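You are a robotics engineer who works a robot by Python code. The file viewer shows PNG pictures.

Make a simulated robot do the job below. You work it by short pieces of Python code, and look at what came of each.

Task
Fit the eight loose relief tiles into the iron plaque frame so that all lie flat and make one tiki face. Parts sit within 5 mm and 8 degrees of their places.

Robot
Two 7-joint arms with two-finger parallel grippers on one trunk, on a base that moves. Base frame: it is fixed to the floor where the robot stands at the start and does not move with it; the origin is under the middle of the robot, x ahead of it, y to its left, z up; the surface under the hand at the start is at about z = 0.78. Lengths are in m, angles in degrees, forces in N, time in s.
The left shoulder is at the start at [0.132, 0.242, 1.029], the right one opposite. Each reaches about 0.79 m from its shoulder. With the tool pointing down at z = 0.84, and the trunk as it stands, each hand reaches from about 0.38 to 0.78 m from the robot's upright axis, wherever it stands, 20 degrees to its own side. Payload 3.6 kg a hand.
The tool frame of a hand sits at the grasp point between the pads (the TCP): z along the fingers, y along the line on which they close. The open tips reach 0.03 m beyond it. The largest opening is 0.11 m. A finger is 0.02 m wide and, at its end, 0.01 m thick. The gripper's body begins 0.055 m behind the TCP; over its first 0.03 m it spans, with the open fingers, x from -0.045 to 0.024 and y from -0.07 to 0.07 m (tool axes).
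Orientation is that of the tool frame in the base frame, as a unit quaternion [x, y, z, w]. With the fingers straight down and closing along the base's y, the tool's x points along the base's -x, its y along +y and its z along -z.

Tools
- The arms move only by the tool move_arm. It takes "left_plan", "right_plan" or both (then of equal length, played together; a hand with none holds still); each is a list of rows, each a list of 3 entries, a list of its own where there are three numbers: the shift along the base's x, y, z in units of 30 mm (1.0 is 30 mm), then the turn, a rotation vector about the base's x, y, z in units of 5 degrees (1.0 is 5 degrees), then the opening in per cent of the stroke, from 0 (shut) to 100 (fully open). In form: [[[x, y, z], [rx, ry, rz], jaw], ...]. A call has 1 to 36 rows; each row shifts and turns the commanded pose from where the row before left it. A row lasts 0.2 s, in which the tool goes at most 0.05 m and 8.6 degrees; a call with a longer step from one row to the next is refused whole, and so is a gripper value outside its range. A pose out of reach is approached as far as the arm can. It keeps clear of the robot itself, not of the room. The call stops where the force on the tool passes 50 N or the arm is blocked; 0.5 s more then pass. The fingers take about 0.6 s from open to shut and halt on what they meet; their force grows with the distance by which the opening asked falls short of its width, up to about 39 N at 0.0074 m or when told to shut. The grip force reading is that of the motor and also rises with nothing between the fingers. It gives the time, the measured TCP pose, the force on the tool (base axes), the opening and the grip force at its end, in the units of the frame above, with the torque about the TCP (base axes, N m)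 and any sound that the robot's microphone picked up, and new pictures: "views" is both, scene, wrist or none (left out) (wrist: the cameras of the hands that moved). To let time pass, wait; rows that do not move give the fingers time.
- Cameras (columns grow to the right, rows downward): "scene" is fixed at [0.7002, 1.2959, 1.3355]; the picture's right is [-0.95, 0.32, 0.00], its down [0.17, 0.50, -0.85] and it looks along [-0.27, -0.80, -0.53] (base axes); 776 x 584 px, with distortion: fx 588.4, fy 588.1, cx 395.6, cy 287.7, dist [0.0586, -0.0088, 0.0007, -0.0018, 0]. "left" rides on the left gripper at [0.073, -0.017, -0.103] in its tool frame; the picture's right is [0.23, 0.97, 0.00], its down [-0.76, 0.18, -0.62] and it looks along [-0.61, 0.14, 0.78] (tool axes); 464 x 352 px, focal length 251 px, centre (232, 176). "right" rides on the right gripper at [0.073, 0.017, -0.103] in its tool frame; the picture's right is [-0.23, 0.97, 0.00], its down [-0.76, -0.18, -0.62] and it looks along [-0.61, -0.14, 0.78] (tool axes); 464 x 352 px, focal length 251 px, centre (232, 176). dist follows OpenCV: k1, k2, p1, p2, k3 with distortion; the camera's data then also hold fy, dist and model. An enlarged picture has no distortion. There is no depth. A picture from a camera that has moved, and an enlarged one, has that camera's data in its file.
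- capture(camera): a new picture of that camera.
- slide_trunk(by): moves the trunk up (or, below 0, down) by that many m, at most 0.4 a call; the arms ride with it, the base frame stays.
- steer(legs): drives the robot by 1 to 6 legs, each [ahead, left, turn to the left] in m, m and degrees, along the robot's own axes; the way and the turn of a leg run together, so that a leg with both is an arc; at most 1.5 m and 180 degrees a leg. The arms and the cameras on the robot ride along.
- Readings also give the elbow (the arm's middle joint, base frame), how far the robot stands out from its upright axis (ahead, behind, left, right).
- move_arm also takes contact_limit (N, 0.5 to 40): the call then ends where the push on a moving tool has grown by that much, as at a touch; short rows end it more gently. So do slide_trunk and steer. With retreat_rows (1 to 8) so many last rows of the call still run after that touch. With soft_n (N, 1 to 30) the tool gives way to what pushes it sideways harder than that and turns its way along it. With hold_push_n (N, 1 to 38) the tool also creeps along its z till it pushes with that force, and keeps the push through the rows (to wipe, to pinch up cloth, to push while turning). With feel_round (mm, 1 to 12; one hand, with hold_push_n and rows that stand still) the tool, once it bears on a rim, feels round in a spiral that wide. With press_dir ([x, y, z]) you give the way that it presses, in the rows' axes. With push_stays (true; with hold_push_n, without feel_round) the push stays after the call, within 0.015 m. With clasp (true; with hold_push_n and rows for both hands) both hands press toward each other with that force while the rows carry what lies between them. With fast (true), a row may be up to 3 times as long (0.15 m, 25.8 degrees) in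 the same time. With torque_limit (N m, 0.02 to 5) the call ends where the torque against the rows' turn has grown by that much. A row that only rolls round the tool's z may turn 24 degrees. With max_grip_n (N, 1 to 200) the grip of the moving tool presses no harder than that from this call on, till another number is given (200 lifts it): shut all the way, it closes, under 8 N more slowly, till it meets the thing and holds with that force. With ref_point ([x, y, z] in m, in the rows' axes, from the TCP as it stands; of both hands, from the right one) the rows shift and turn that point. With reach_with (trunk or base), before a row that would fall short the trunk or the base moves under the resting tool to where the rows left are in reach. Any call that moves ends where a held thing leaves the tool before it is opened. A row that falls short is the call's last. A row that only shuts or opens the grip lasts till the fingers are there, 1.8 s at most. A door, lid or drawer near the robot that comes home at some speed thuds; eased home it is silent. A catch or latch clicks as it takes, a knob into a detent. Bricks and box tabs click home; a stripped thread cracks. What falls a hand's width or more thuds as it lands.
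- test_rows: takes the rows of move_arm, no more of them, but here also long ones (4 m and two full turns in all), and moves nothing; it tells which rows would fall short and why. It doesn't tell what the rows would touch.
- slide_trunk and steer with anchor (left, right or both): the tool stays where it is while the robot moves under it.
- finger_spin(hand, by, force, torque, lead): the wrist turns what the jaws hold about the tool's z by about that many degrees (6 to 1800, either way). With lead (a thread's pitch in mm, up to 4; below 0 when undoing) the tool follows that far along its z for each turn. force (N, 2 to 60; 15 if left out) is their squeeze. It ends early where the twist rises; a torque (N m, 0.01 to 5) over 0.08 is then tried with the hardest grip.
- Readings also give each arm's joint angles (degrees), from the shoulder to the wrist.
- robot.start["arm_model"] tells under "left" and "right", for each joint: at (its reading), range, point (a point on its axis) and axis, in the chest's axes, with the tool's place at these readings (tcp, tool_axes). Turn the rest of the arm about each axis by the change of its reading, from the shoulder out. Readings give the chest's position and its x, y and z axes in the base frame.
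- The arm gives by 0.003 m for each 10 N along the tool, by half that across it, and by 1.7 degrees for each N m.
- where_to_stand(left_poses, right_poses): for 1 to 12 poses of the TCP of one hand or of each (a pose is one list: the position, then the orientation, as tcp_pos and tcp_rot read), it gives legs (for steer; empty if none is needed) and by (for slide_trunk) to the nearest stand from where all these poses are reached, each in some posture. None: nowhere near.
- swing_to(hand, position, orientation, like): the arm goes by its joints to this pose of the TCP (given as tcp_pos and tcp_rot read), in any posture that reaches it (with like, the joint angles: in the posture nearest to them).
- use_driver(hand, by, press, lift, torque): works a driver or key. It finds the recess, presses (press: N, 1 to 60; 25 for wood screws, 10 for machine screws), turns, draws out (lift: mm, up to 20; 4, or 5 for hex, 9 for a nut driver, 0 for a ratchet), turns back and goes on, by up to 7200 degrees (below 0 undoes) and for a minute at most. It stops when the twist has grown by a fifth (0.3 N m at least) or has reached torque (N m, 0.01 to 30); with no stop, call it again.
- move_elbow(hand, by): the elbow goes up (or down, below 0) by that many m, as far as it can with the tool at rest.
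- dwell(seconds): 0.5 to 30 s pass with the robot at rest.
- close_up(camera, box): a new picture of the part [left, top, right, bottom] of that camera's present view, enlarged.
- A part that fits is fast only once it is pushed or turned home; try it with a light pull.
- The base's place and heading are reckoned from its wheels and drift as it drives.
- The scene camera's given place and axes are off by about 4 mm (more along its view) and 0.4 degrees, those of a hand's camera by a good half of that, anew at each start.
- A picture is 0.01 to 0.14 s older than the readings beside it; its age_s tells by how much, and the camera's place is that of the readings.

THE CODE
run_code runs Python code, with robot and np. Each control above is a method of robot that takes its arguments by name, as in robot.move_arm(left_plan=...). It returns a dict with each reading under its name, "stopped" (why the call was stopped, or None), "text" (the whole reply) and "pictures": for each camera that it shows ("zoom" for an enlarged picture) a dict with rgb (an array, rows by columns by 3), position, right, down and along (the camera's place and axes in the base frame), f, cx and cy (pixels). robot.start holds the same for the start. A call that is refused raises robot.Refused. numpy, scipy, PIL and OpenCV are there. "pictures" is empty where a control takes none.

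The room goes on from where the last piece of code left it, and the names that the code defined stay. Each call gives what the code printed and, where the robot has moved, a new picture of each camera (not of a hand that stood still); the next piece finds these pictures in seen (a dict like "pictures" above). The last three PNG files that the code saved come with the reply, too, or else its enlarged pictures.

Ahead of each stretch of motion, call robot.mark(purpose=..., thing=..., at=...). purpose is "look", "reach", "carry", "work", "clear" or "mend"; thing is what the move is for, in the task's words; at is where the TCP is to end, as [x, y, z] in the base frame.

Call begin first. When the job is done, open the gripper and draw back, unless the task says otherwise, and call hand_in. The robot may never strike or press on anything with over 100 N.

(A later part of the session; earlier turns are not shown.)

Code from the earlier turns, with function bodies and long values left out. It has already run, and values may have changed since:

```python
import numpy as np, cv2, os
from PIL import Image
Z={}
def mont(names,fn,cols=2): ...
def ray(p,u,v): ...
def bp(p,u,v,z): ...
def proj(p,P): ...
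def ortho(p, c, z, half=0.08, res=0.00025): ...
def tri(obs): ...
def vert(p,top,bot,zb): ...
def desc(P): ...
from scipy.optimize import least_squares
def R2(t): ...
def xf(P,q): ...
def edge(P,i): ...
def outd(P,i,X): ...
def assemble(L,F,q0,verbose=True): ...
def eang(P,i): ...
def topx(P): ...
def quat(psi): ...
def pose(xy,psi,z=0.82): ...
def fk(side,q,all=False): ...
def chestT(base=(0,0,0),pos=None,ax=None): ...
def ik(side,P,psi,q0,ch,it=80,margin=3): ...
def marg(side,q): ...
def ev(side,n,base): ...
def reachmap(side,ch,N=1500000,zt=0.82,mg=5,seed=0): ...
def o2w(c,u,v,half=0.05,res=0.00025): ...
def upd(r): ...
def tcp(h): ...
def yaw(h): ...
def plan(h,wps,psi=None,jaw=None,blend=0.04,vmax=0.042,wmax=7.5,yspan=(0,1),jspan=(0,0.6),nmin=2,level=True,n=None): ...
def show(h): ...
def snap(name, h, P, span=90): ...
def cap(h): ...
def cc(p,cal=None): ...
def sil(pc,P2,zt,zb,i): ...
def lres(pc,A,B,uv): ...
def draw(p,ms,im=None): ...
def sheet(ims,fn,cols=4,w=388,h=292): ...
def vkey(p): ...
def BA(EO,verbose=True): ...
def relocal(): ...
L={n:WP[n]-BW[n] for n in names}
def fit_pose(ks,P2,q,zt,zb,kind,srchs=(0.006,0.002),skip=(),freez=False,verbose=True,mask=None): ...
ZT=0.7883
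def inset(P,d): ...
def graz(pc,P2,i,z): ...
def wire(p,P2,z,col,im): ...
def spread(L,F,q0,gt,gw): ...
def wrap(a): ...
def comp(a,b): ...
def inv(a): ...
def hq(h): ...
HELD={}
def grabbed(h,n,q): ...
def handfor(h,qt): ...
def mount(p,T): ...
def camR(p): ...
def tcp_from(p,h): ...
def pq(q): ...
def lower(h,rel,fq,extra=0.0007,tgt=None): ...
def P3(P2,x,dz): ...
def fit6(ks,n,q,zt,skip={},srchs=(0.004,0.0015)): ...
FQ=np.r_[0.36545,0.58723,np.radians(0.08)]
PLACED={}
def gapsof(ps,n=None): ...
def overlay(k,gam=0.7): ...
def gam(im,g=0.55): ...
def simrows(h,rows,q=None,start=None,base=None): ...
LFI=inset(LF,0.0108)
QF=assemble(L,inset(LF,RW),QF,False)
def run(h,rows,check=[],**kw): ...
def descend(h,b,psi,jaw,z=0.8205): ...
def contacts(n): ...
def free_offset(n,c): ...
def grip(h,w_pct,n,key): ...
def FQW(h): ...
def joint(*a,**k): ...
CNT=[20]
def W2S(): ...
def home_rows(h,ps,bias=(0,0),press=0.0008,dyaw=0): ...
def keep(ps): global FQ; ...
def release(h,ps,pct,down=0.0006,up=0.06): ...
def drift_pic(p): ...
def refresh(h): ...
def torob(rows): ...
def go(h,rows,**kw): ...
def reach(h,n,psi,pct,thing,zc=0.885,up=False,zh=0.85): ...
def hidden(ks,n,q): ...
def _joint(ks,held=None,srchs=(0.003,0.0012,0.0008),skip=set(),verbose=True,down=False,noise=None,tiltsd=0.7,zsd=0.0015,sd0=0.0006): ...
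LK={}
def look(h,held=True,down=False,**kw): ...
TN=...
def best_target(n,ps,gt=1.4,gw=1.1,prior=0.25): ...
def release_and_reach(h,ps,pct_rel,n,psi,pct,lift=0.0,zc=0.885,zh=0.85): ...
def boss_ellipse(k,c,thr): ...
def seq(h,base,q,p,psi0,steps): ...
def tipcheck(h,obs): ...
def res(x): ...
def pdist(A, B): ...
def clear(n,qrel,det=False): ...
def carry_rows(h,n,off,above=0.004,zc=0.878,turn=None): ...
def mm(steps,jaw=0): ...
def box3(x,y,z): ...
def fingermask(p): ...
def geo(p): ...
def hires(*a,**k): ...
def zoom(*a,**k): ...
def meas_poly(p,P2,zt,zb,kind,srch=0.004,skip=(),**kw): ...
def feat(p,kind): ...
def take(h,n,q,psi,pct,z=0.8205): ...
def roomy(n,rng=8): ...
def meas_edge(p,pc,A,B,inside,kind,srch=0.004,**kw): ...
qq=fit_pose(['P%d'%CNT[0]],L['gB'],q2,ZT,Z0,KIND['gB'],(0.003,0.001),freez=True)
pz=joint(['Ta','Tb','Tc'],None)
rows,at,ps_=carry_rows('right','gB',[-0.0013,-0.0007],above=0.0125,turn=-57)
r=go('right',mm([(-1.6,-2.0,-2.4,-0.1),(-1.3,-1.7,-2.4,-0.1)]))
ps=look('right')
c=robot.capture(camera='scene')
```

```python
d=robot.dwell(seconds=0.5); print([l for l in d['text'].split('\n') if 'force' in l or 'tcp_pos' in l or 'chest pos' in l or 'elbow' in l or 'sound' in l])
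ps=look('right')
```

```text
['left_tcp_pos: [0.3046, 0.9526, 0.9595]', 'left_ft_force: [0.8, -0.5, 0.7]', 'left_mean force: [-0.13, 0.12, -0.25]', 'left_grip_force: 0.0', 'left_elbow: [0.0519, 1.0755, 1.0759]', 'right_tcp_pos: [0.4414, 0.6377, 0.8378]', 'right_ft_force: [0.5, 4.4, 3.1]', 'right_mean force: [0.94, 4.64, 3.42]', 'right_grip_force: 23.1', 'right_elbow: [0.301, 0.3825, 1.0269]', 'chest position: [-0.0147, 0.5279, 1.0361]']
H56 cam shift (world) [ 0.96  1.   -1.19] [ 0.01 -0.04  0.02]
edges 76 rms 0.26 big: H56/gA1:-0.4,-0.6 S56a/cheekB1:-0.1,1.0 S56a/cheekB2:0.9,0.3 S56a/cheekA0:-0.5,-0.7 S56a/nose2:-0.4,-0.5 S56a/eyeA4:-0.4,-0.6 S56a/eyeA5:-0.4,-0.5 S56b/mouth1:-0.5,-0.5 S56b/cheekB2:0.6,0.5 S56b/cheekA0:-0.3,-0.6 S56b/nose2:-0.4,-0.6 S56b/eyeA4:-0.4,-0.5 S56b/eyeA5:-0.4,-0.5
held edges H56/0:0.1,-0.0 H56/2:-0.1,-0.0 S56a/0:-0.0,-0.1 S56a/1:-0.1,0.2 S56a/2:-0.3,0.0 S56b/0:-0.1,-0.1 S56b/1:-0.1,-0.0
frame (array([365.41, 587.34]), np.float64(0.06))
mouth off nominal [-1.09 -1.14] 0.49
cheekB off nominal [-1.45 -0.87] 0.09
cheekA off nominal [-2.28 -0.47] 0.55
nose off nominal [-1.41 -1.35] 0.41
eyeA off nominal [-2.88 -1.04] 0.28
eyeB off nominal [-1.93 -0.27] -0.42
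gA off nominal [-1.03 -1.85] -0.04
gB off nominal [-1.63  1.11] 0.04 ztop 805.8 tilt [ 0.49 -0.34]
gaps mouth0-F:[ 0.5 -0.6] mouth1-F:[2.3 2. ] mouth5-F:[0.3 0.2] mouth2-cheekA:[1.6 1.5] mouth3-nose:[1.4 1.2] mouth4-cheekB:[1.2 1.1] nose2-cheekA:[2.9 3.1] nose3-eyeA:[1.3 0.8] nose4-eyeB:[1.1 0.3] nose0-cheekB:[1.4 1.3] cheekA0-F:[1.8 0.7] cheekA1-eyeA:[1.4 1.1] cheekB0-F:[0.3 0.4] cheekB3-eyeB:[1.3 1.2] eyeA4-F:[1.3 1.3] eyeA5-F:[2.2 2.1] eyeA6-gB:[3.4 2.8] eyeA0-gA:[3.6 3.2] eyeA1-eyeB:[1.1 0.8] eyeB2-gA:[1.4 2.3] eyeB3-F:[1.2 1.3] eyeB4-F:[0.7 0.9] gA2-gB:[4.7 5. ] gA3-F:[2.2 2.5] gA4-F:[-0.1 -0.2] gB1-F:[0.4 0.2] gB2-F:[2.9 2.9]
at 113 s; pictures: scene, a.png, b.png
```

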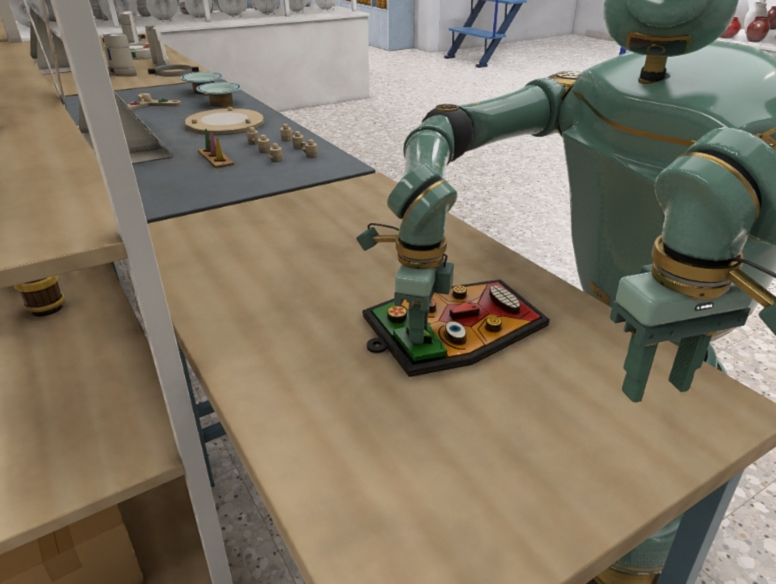

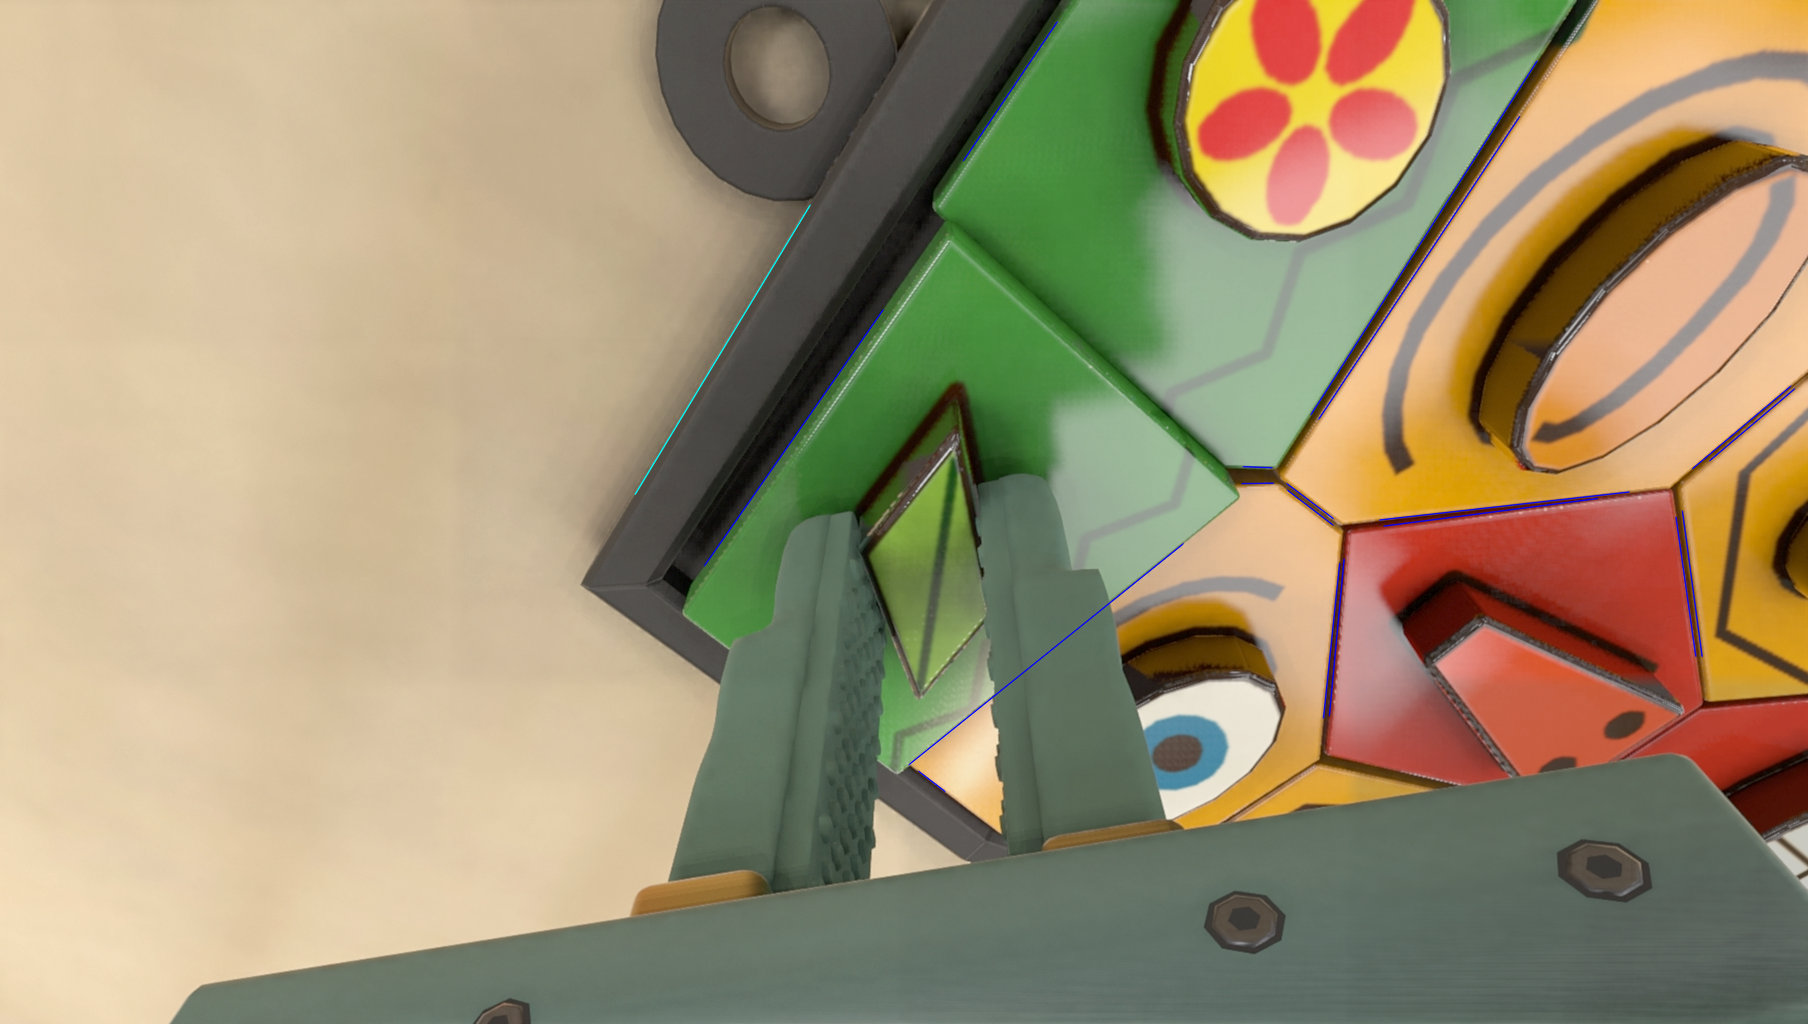

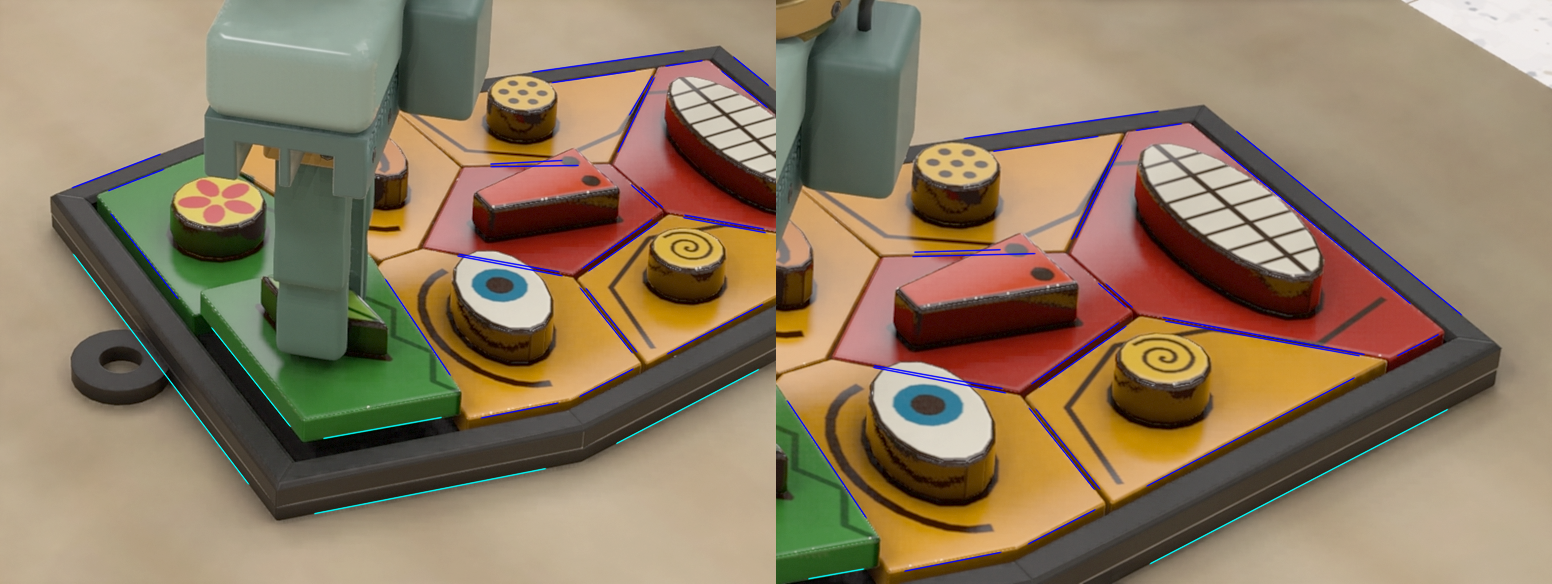

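```python
print([k for k in Z if k.startswith('P')][-4:])
kp=[k for k in Z if k.startswith('P')][-1]
def camT(pc):
    R=np.array([pc['right'],pc['down'],pc['along']]).T; return R,np.array(pc['position'])
def rigid(kh,pcs,zt,qgr):
    R0,t0=camT(cc(Z[kp])); R1,t1=camT(pcs[kh])
    W=xf(L['gB'],qgr); T=np.c_[W,np.full(4,zt)]; Bt=T-[0,0,0.008]
    f=lambda P:(R1@(R0.T@(P-t0).T)).T+t1
    return f(T),f(Bt)
pcs=joint.pcs; O=joint.O
qg0=comp(np.array([0.27254335,0.28834353,-2.71460372]),np.array([-4.3959240e-04,6.7587854e-04,2.7274369e+00]))
for zt,qg in[(ZT+0.00137,qq),(ZT,qg0)]:
    T,Bt=rigid('H56',pcs,zt,qg); print((T*1000).round(1)); 
print((O['gB'][0]*1000).round(1))
print('nominal',(xf(L['gB'],comp(FQ,QF['gB']))*1000).round(1)); print('gA',(O['gA'][0]*1000).round(1))
T,Bt=rigid('H56',pcs,ZT+0.00137,qq)
zoom('Tc','scene',[384,310,464,370],False)
def pl(im,pc,P,col):
    uv=proj(pc,P); cv2.polylines(im,[(uv*16).round().astype(np.int32)],True,col,1,cv2.LINE_AA,4)
def big(k,s=2):
    im=np.ascontiguousarray((255*(Z[k]['rgb']/255.)**0.6).astype(np.uint8)); return im
im=big('Tc'); im0=im.copy(); pc=cc(Z['Tc'])
for P in(T,Bt): pl(im,pc,P,(255,0,0))
for P in O['gB']: pl(im,pc,P,(0,255,255))
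Image.fromarray(np.hstack([im0,im])).resize((im.shape[1]*2*5//4,im.shape[0]*5//4),Image.LANCZOS).save('b.png')
im=big('H56'); pc=pcs['H56']
for P in(T,Bt): pl(im,pc,P,(255,0,0))
for P in O['gB']: pl(im,pc,P,(0,255,255))
pl(im,pc,O['gA'][0],(255,0,255))
Image.fromarray(im[120:850,560:1400]).resize((1260,1095),Image.LANCZOS).save('a.png')
```

```text
['P46', 'P51', 'P52', 'P53']
[[410.2 595.4 803.5]
 [410.3 673.3 804.2]
 [459.5 671.5 804.5]
 [468.3 599.5 803.9]]
[[409.8 595.7 802.1]
 [409.9 673.6 802.8]
 [459.2 671.7 803.1]
 [467.8 599.7 802.5]]
[[411.2 599.7 805.3]
 [411.2 677.6 806. ]
 [460.5 675.8 806.3]
 [469.3 603.8 805.7]]
nominal [[412.8 598.6]
 [412.9 676.5]
 [462.1 674.7]
 [470.9 602.7]]
gA [[437.5 512.2 794. ]
 [405.2 589.6 794. ]
 [411.7 595.1 794. ]
 [470.5 598.9 794. ]
 [479.3 524.6 794. ]]
at 113 s; pictures: b.png, a.png
```

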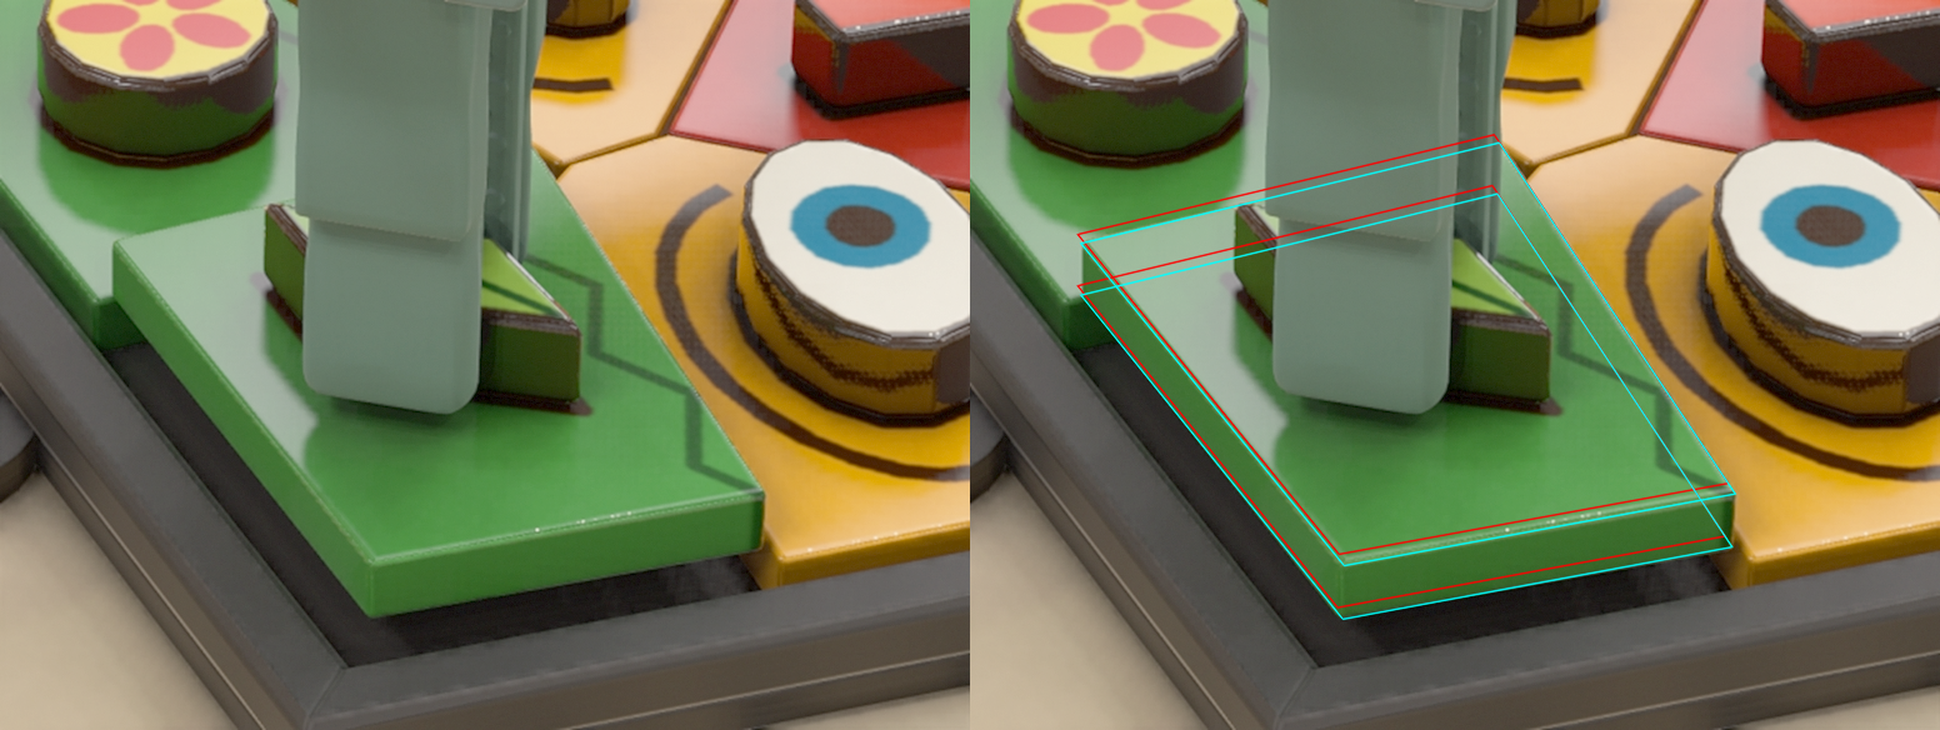

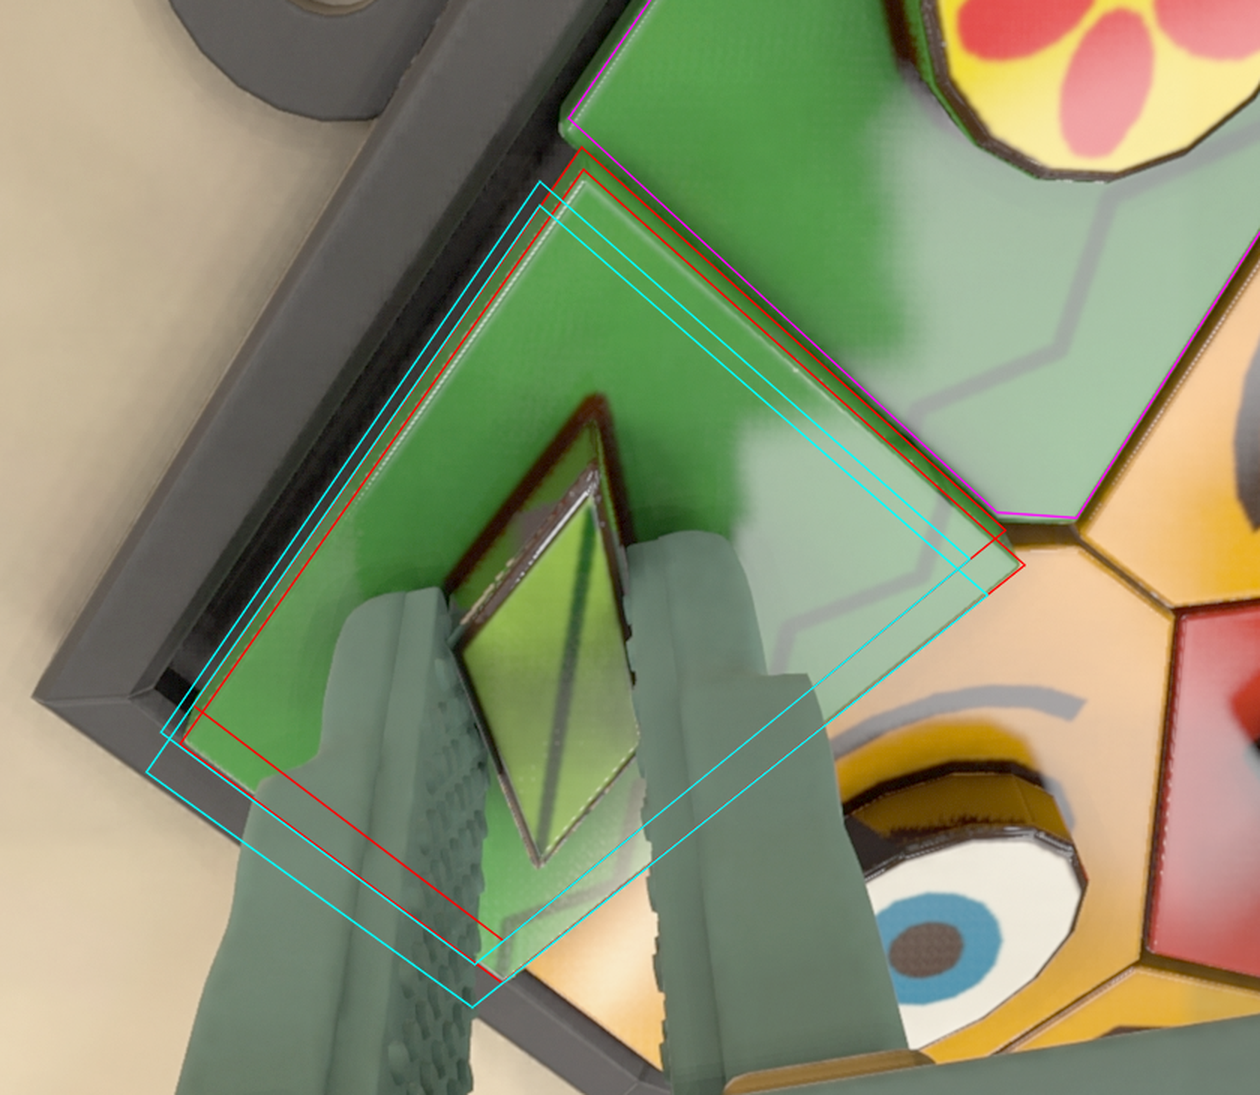

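```python
def rig_est(i,hd,show=None):
    ks=['H%d'%i,'S%da'%i,'S%db'%i]
    p_=joint(ks,hd,verbose=False); pcs=joint.pcs; M=[m for m in joint.M if m[1]=='gB' and m[0][0]=='S']
    def tb(s):
        return rigid(ks[0],pcs,ZT+0.00137*s,qg0+(qq-qg0)*s)
    def res(x):
        T,Bt=tb(x[0]); o=[]
        for k,n,j,side,uv,c,w in M:
            E=Bt if side else T; a,b_=E[j],E[(j+1)%4]; pc=pcs[k]
            o.append(lres(pc,a,b_,uv)*(((a+b_)/2-pc['position'])@pc['along'])/pc['f']*1000)
        return np.concatenate(o)
    s=least_squares(res,[0.]); T,Bt=tb(s.x[0]); N=xf(L['gB'],comp(p_['F'],QF['gB']))
    d=T[:,:2]-N; a=N-N.mean(0); b_=T[:,:2]-T[:,:2].mean(0)
    ang=np.degrees(np.arctan2((a[:,0]*b_[:,1]-a[:,1]*b_[:,0]).sum(),(a*b_).sum()))
    print(i,'s',s.x.round(2),'scene res',res(s.x).round(1),'off',(d.mean(0)*1000).round(2),'yaw',round(ang,2),'z',(T[:,2]*1000).round(1))
    Fi=xf(LFI,p_['F']); W=T[:,:2]
    print('  gaps: wall left',(-outd(Fi,4,W[[1,2]])*1000).round(1),'top',(-outd(Fi,5,W[[2,3]])*1000).round(1),'eyeA',(outd(xf(L['eyeA'],PLACED['eyeA']),6,W[[0,1]])*1000).round(1),'gA',(outd(xf(L['gA'],PLACED['gA']),2,W[[0,3]])*1000).round(1))
    rig_est.T=(T,Bt); return d.mean(0)*1000,ang,T[:,2].mean()*1000,p_
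print(PLACED['gA'], comp(inv(FQ),PLACED['gA'])-QF['gA'])
hd56=LK['hd']; hd54=('gB',hd56[1]+[0.003,0.003,0,0.003,0,0])
e54=rig_est(54,hd54); e56=rig_est(56,hd56)
```

```text
[ 0.44917447  0.55926764 -1.73923008] [-0.00135799 -0.0009238  -0.00108182]
54 s [-0.12] scene res [-0.4 -0.6 -0.2 -0.  -0.1  0.  -0.4 -0.6 -0.2 -0.1] off [ 0.42 -1.  ] yaw 0.15 z [805.1 805.4 805.6 805.3]
  gaps: wall left [2.5 2.2] top [1.2 1. ] eyeA [4.9 5.3] gA [1.4 1.8]
56 s [-0.13] scene res [-0.3 -0.5 -0.2  0.  -0.2  0.  -0.4 -0.5 -0.2 -0.1] off [-3.06 -2.96] yaw -0.07 z [802.  802.6 802.9 802.4]
  gaps: wall left [4.5 4.4] top [4.7 4.8] eyeA [1.3 2. ] gA [-0.2  0. ]
at 113 s; pictures: none, as the robot has not moved
```

```python
p0,_=tcp('right')
robot.mark(purpose='mend',thing=TN['gB'],at=[float(p0[0]+0.0017),float(p0[1]+0.0024),float(p0[2]+0.001)])
r=go('right',mm([(0.3,2.2,2.6),(0.9,1.9,0.2)]))
def look2():
    CNT[0]+=1; i=CNT[0]
    hires('H%d'%i,'right'); zoom('S%da'%i,'scene',[352,270,512,390],False); zoom('S%db'%i,'scene',[430,262,558,358],False); zoom('Tc','scene',[384,310,464,370],False)
    q=comp(hq('right'),HELD['right']['rel']); hd=('gB',np.r_[q,tcp('right')[0][2]-0.035,0,0])
    e=rig_est(i,hd); T,Bt=rig_est.T; pcs=joint.pcs
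    im=big('Tc'); im0=im.copy(); pc=cc(Z['Tc'])
    for P in(T,Bt): pl(im,pc,P,(255,0,0))
    Image.fromarray(np.hstack([im0,im])).save('b.png')
    im=big('H%d'%i); im0=im.copy(); pc=pcs['H%d'%i]
    for P in(T,Bt): pl(im,pc,P,(255,0,0))
    for n in('gA','eyeA'): pl(im,pc,np.c_[xf(L[n],PLACED[n]),np.full(len(L[n]),0.794)],(255,0,255))
    Image.fromarray(np.hstack([im0[120:850,560:1400],im[120:850,560:1400]])).save('a.png')
    return e
e=look2()
```

```text
2 rows ["right joints allow a turn about the tool's z of: [120.0, -240.0]"] elbow [0.2968, 0.3881, 1.0285]
right pos [0.43829, 0.63685, 0.83909] ypr [ 1.4648e+02 -0.0000e+00  4.0000e-02] F [0.3, -0.4, -1.2] w 0.0174 gf 22.1 q [107.9, -13.7, -89.5, 53.0, -126.0, 109.8, 64.7] chest [-0.0152, 0.5272, 1.0363]
57 s [-0.21] scene res [-0.5 -0.6 -0.2 -0.  -0.   0.2 -0.5 -0.7 -0.2 -0.2] off [-3.06 -0.36] yaw -0.28 z [803.2 803.5 803.6 803.3]
  gaps: wall left [1.8 1.9] top [4.3 4.7] eyeA [1.2 2.2] gA [2.5 2.5]
at 114 s; pictures: scene, b.png, a.png
```

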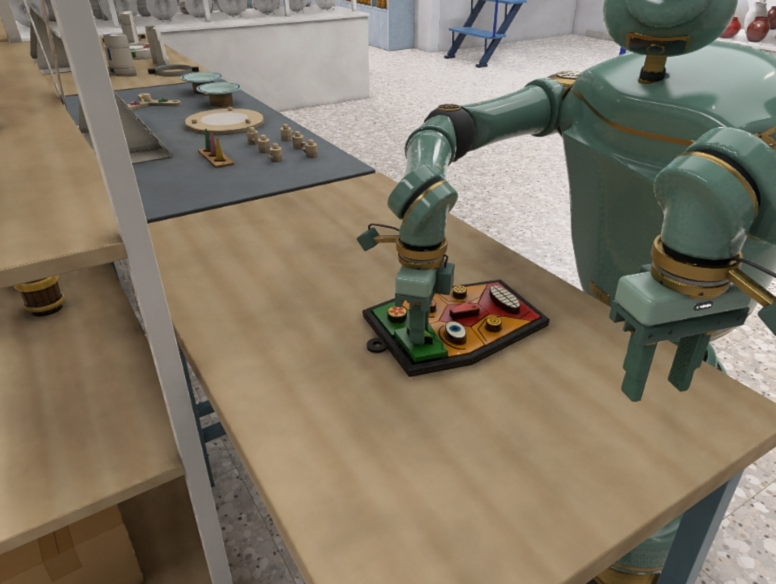

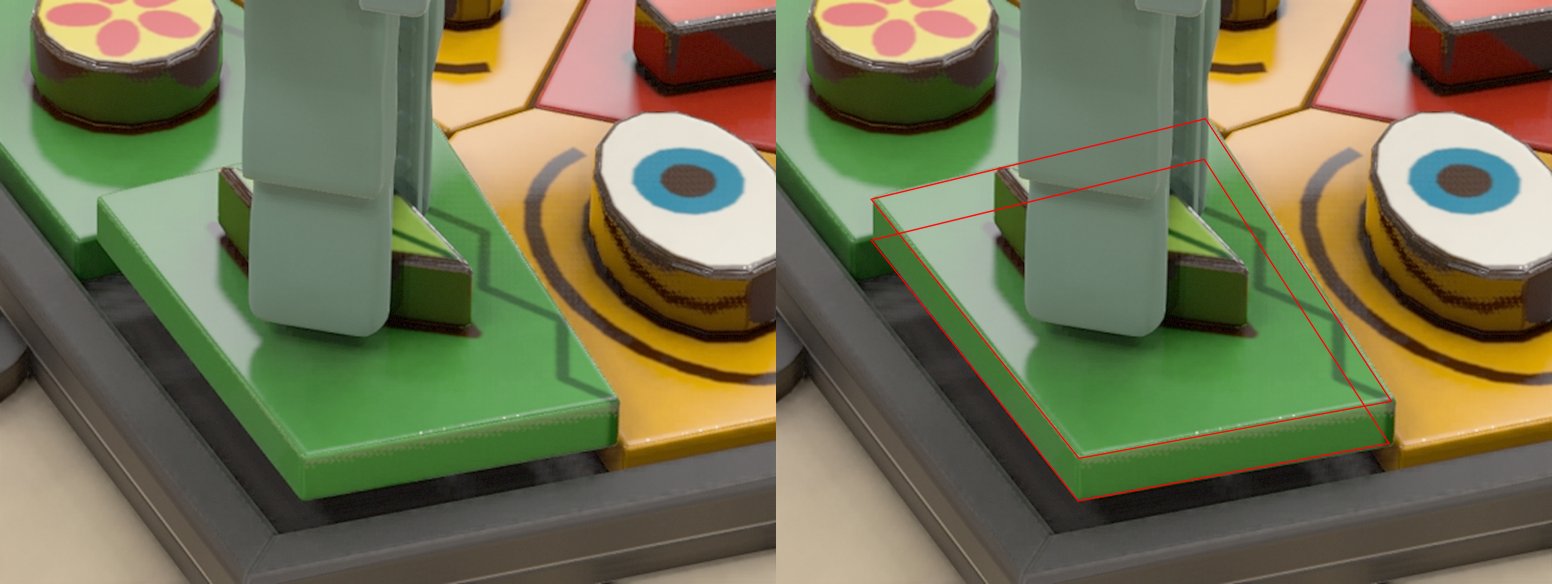

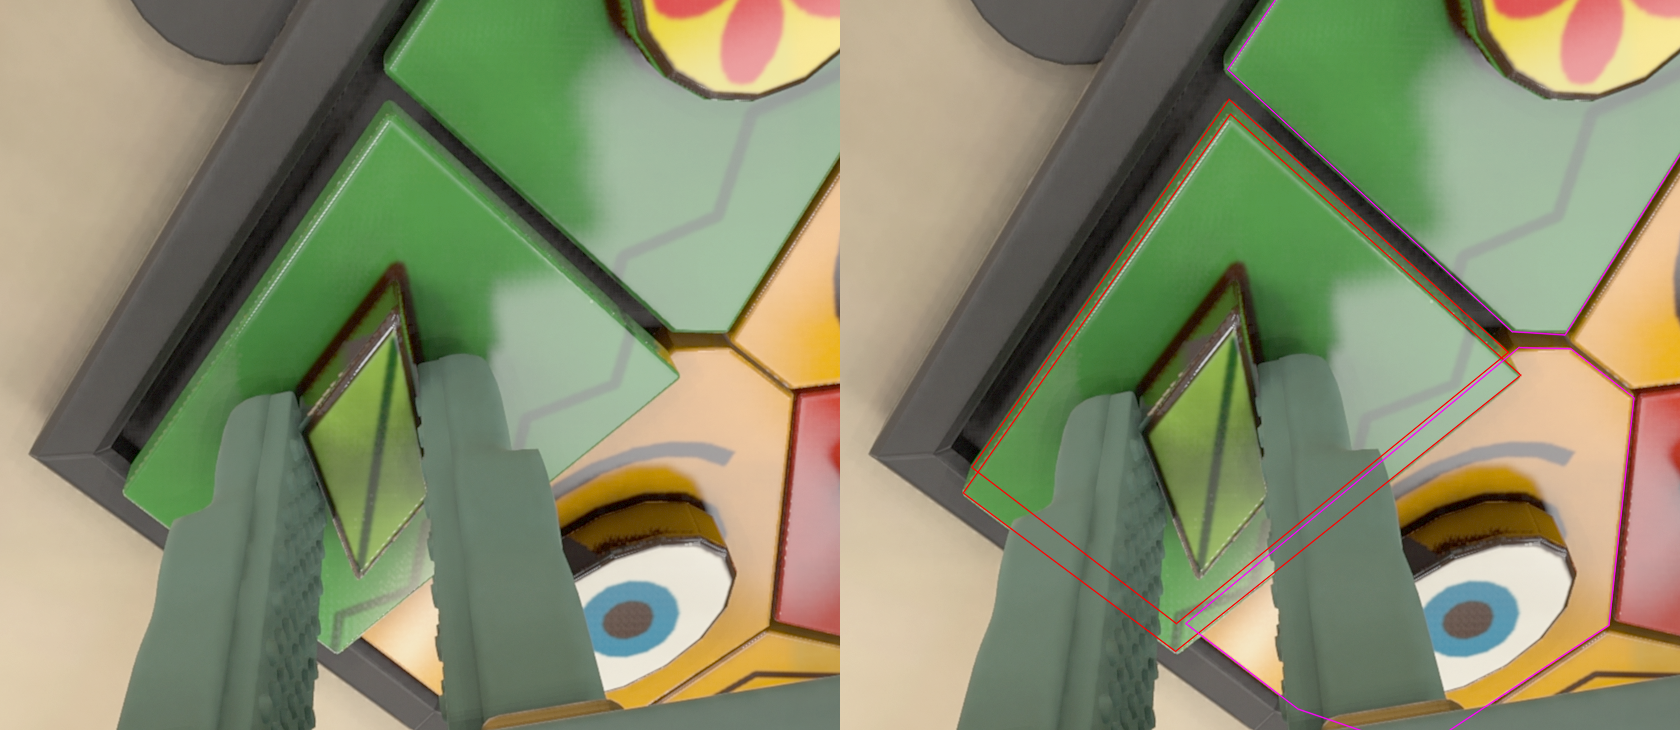

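```python
p0,_=tcp('right')
robot.mark(purpose='carry',thing=TN['gB'],at=[float(p0[0]+0.002),float(p0[1]-0.0002),float(p0[2]-0.0097)])
r=go('right',mm([(1.4,-0.1,-0.4,0.15),(0.6,-0.1,-1.3,0.1),(0,0,-2.5),(0,0,-2.5),(0,0,-2.0),(0,0,-1.0)]),contact_limit=6)
print(r['stopped'])
e=look2()
```

```text
6 rows ["right joints allow a turn about the tool's z of: [120.0, -240.0]"] elbow [0.2982, 0.3906, 1.0238]
right pos [0.442, 0.63516, 0.83053] ypr [1.4703e+02 4.0000e-02 7.0000e-02] F [0.1, -0.5, 0.1] w 0.0175 gf 22.4 q [107.0, -14.1, -90.1, 51.7, -126.1, 108.9, 63.8] chest [-0.0154, 0.5272, 1.0364]
None
58 s [2.06] scene res [ 0.2  0.2  0.2  0.3 -0.7 -0.1  0.2  0.2] off [ 0.32 -1.25] yaw 0.41 z [796.9 797.1 797.3 797. ]
  gaps: wall left [2.9 2.4] top [1.5 1. ] eyeA [5.  5.1] gA [1.  1.8]
at 115 s; pictures: scene, right, b.png, a.png
```

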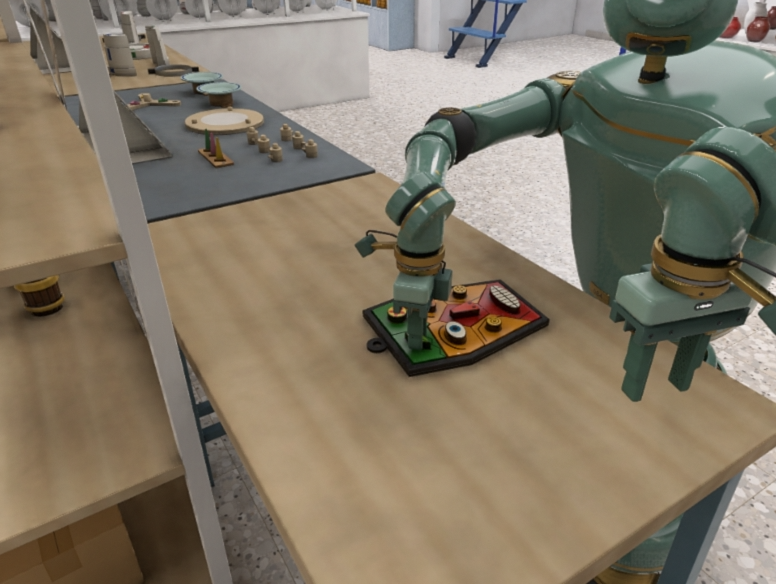

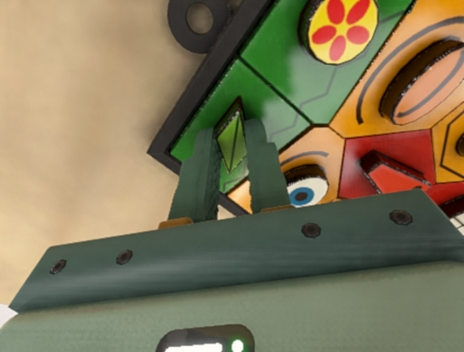

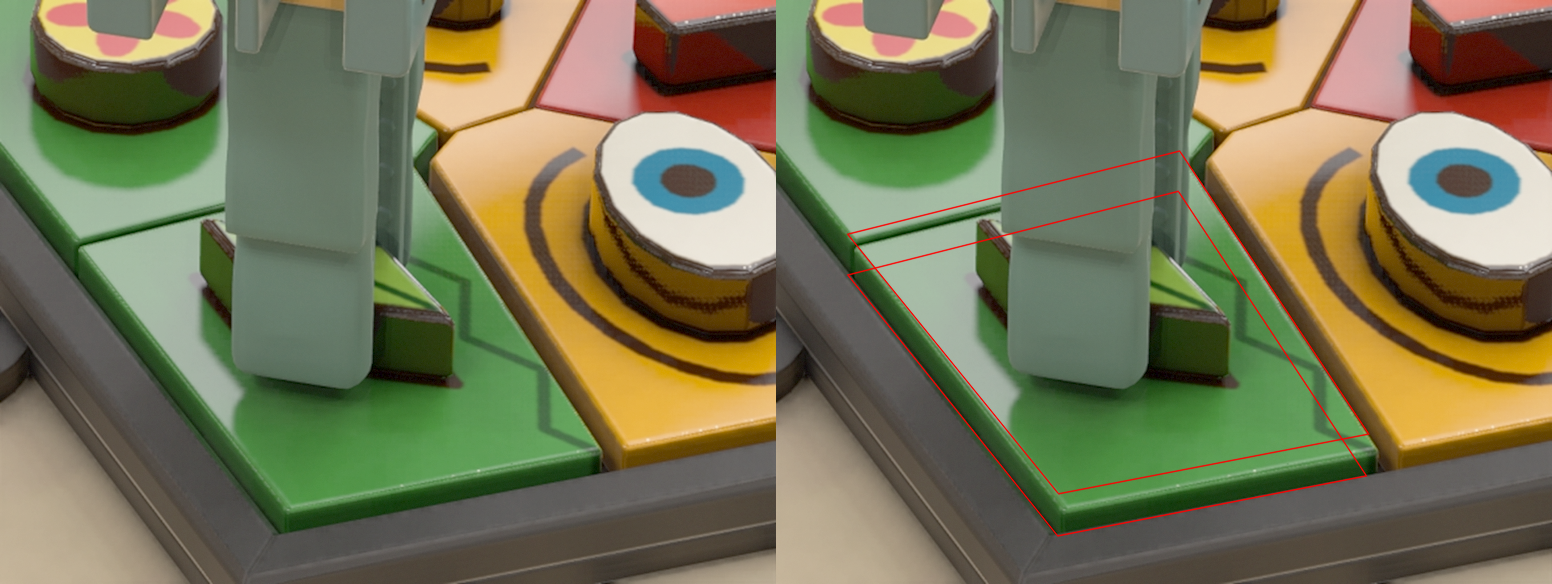

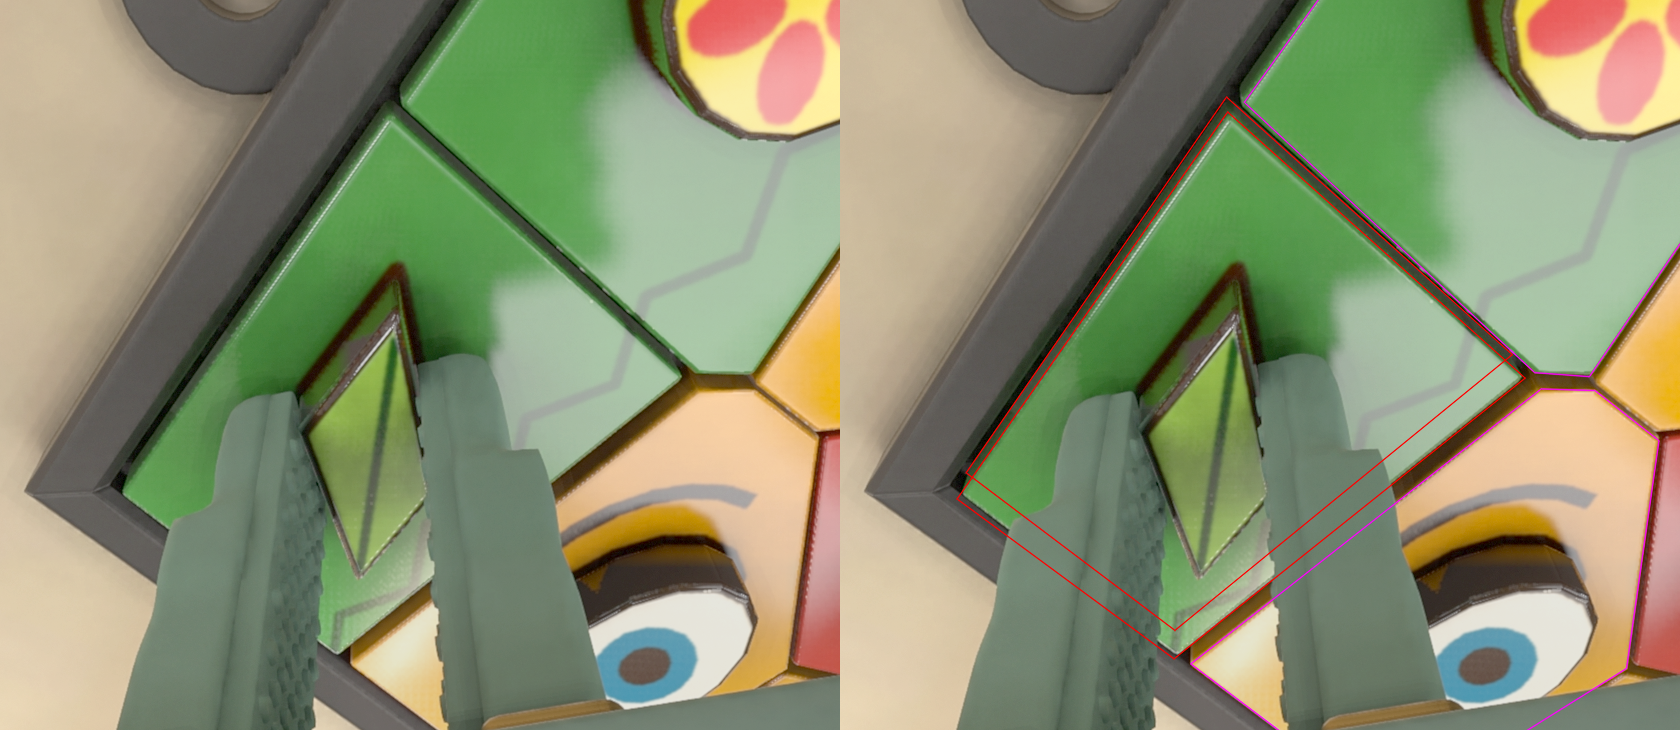

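```python
p0,_=tcp('right')
r=go('right',mm([(-0.3,0.1,-0.6)]),contact_limit=4)
print(r['stopped'])
p0,_=tcp('right'); end=[0.40,0.53,0.96]
robot.mark(purpose='clear',thing=TN['gB'],at=end)
go('right',[[[0,0,0],[0,0,0],28]])
rows=plan('right',[[p0[0],p0[1],0.90],end],yaw('right')[0],40,blend=0.03,yspan=(0.3,0.9),jspan=(0.35,0.8),wmax=8)
print(np.array([np.r_[a,b,c] for a,b,c in rows]).round(2))
r=run('right',rows)
PLACED['gB']=comp(FQ,QF['gB']+np.r_[-0.0004,-0.0006,0.004])
CNT[0]+=1; i=CNT[0]
hires('Hf','right'); zoom('Ta','scene',[352,270,512,390],False); zoom('Tb','scene',[430,262,558,358],False); zoom('Tc','scene',[356,284,484,380],False)
pz=joint(['Hf','Ta','Tb','Tc'],None,sd0=0.0012); gapsof(pz)
Image.fromarray(Z['Hf']['rgb']).save('a.png'); Image.fromarray(np.hstack([Z['Tc']['rgb'],Z['Tb']['rgb']])).save('b.png')
```

```text
1 rows ["right joints allow a turn about the tool's z of: [120.0, -240.0]"] elbow [0.3, 0.3874, 1.0221]
right pos [0.44205, 0.6352, 0.83047] ypr [1.4702e+02 0.0000e+00 8.0000e-02] F [0.1, 0.4, 1.6] w 0.0174 gf 22.7 q [107.0, -14.1, -90.0, 51.7, -126.1, 108.9, 63.8] chest [-0.0153, 0.5271, 1.0364]
None
1 rows ['left_mean force: [-0.16, -0.05, -0.05]', 'right_mean force: [0.26, -0.23, 0.72]', "right joints allow a turn about the tool's z of: [120.0, -240.0]"] elbow [0.3, 0.3874, 1.0221]
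right pos [0.44136, 0.63553, 0.82898] ypr [ 1.4705e+02 -4.0000e-02  2.7000e-01] F [0.1, -0.2, -0.7] w 0.0313 gf 0.0 q [106.9, -14.0, -90.1, 51.8, -126.1, 108.9, 63.8] chest [-0.0152, 0.5271, 1.0364]
[[ 0.000e+00 -0.000e+00  3.800e-01  1.000e-02 -1.000e-02 -0.000e+00
   2.800e+01]
 [ 1.000e-02 -0.000e+00  9.100e-01  1.000e-02 -1.000e-02 -0.000e+00
   2.800e+01]
 [-1.400e-01 -3.800e-01  1.190e+00  1.000e-02 -1.000e-02 -0.000e+00
   2.933e+01]
 [-4.000e-01 -1.010e+00  6.800e-01  1.000e-02 -1.000e-02 -0.000e+00
   3.467e+01]
 [-4.200e-01 -1.060e+00  6.000e-01  1.000e-02 -1.000e-02 -0.000e+00
   4.000e+01]
 [-3.000e-01 -7.500e-01  4.300e-01  1.000e-02 -1.000e-02 -0.000e+00
   4.000e+01]
 [-1.200e-01 -3.100e-01  1.800e-01  1.000e-02 -1.000e-02 -0.000e+00
   4.000e+01]]
every row is in reach (array([ 121.,   10.,  -84.,   85., -121.,  123.,   67.]), np.float64(0.0), array([0.308, 0.26 , 1.1  ]), np.float64(1.025))
7 rows ["right joints allow a turn about the tool's z of: [130.0, -240.0]"] elbow [0.3103, 0.2633, 1.0959]
right pos [0.40036, 0.53112, 0.95811] ypr [ 1.4703e+02 -6.0000e-02 -4.4000e-01] F [-0.6, 0.3, -0.5] w 0.0436 gf 0.1 q [119.5, 9.2, -83.5, 84.4, -121.9, 122.5, 67.3] chest [-0.016, 0.5266, 1.0382]
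Hf cam shift (world) [ 0.34 -0.05 -1.09] [-0.15 -0.18  0.13]
edges 162 rms 0.29 big: Hf/F1:0.5,0.5 Hf/F3:0.6,0.6 Hf/F4:0.5,0.4 Hf/mouth3:0.2,0.6 Hf/cheekB3:-0.0,0.7 Hf/eyeA1:-0.3,0.5 Hf/gA1:-0.4,-0.6 Hf/gA2:-0.5,-0.4 Ta/cheekB1:-0.2,1.0 Ta/cheekB2:1.0,0.6 Ta/cheekB3:0.2,0.9 Ta/cheekA0:-0.6,-0.7 Ta/eyeA4:-0.4,-0.5 Ta/eyeB1:0.4,0.5 Ta/gA0:-0.5,-0.1 Ta/gA1:-0.5,-0.5 Ta/gA3:-0.5,-0.2 Ta/gB1:-0.6,-0.4 Tb/mouth1:-0.5,-0.5 Tb/cheekB2:0.7,0.6 Tb/cheekB3:0.1,0.7 Tb/cheekA0:-0.4,-0.6 Tc/cheekB2:0.7,0.5 Tc/cheekB3:0.2,0.7 Tc/gA1:-0.5,-0.5 Tc/gB1:-0.5,-0.4
frame (array([365.44, 587.19]), np.float64(0.07))
mouth off nominal [-1.06 -0.82] 0.56
cheekB off nominal [-1.23 -0.64] 0.08
cheekA off nominal [-2.54 -0.49] 0.6
nose off nominal [-1.68 -1.12] 0.48
eyeA off nominal [-2.89 -0.71] 0.33
eyeB off nominal [-1.95 -0.39] -0.73
gA off nominal [-1.41 -1.7 ] 0.19
gB off nominal [-1.15 -0.66] 0.39
gaps mouth0-F:[ 0.6 -0.6] mouth1-F:[2.1 1.7] mouth5-F:[0.6 0.4] mouth2-cheekA:[1.2 1.1] mouth3-nose:[1.1 0.9] mouth4-cheekB:[1.4 1.2] nose2-cheekA:[2.7 2.8] nose3-eyeA:[1.5 1.1] nose4-eyeB:[1.7 0.6] nose0-cheekB:[1.3 1.1] cheekA0-F:[1.8 0.6] cheekA1-eyeA:[1.7 1.4] cheekB0-F:[0.6 0.6] cheekB3-eyeB:[1.  0.7] eyeA4-F:[1.1 0.9] eyeA5-F:[1.9 1.7] eyeA6-gB:[3.7 3.5] eyeA0-gA:[3.5 3.2] eyeA1-eyeB:[1.6 1.2] eyeB2-gA:[0.8 2.5] eyeB3-F:[0.9 1.2] eyeB4-F:[0.6 0.9] gA2-gB:[2.6 3. ] gA3-F:[2.8 2.7] gA4-F:[ 0.2 -0. ] gB1-F:[2.4 1.9] gB2-F:[2.9 2.4]
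at 118 s; pictures: scene, right, a.png, b.png
```

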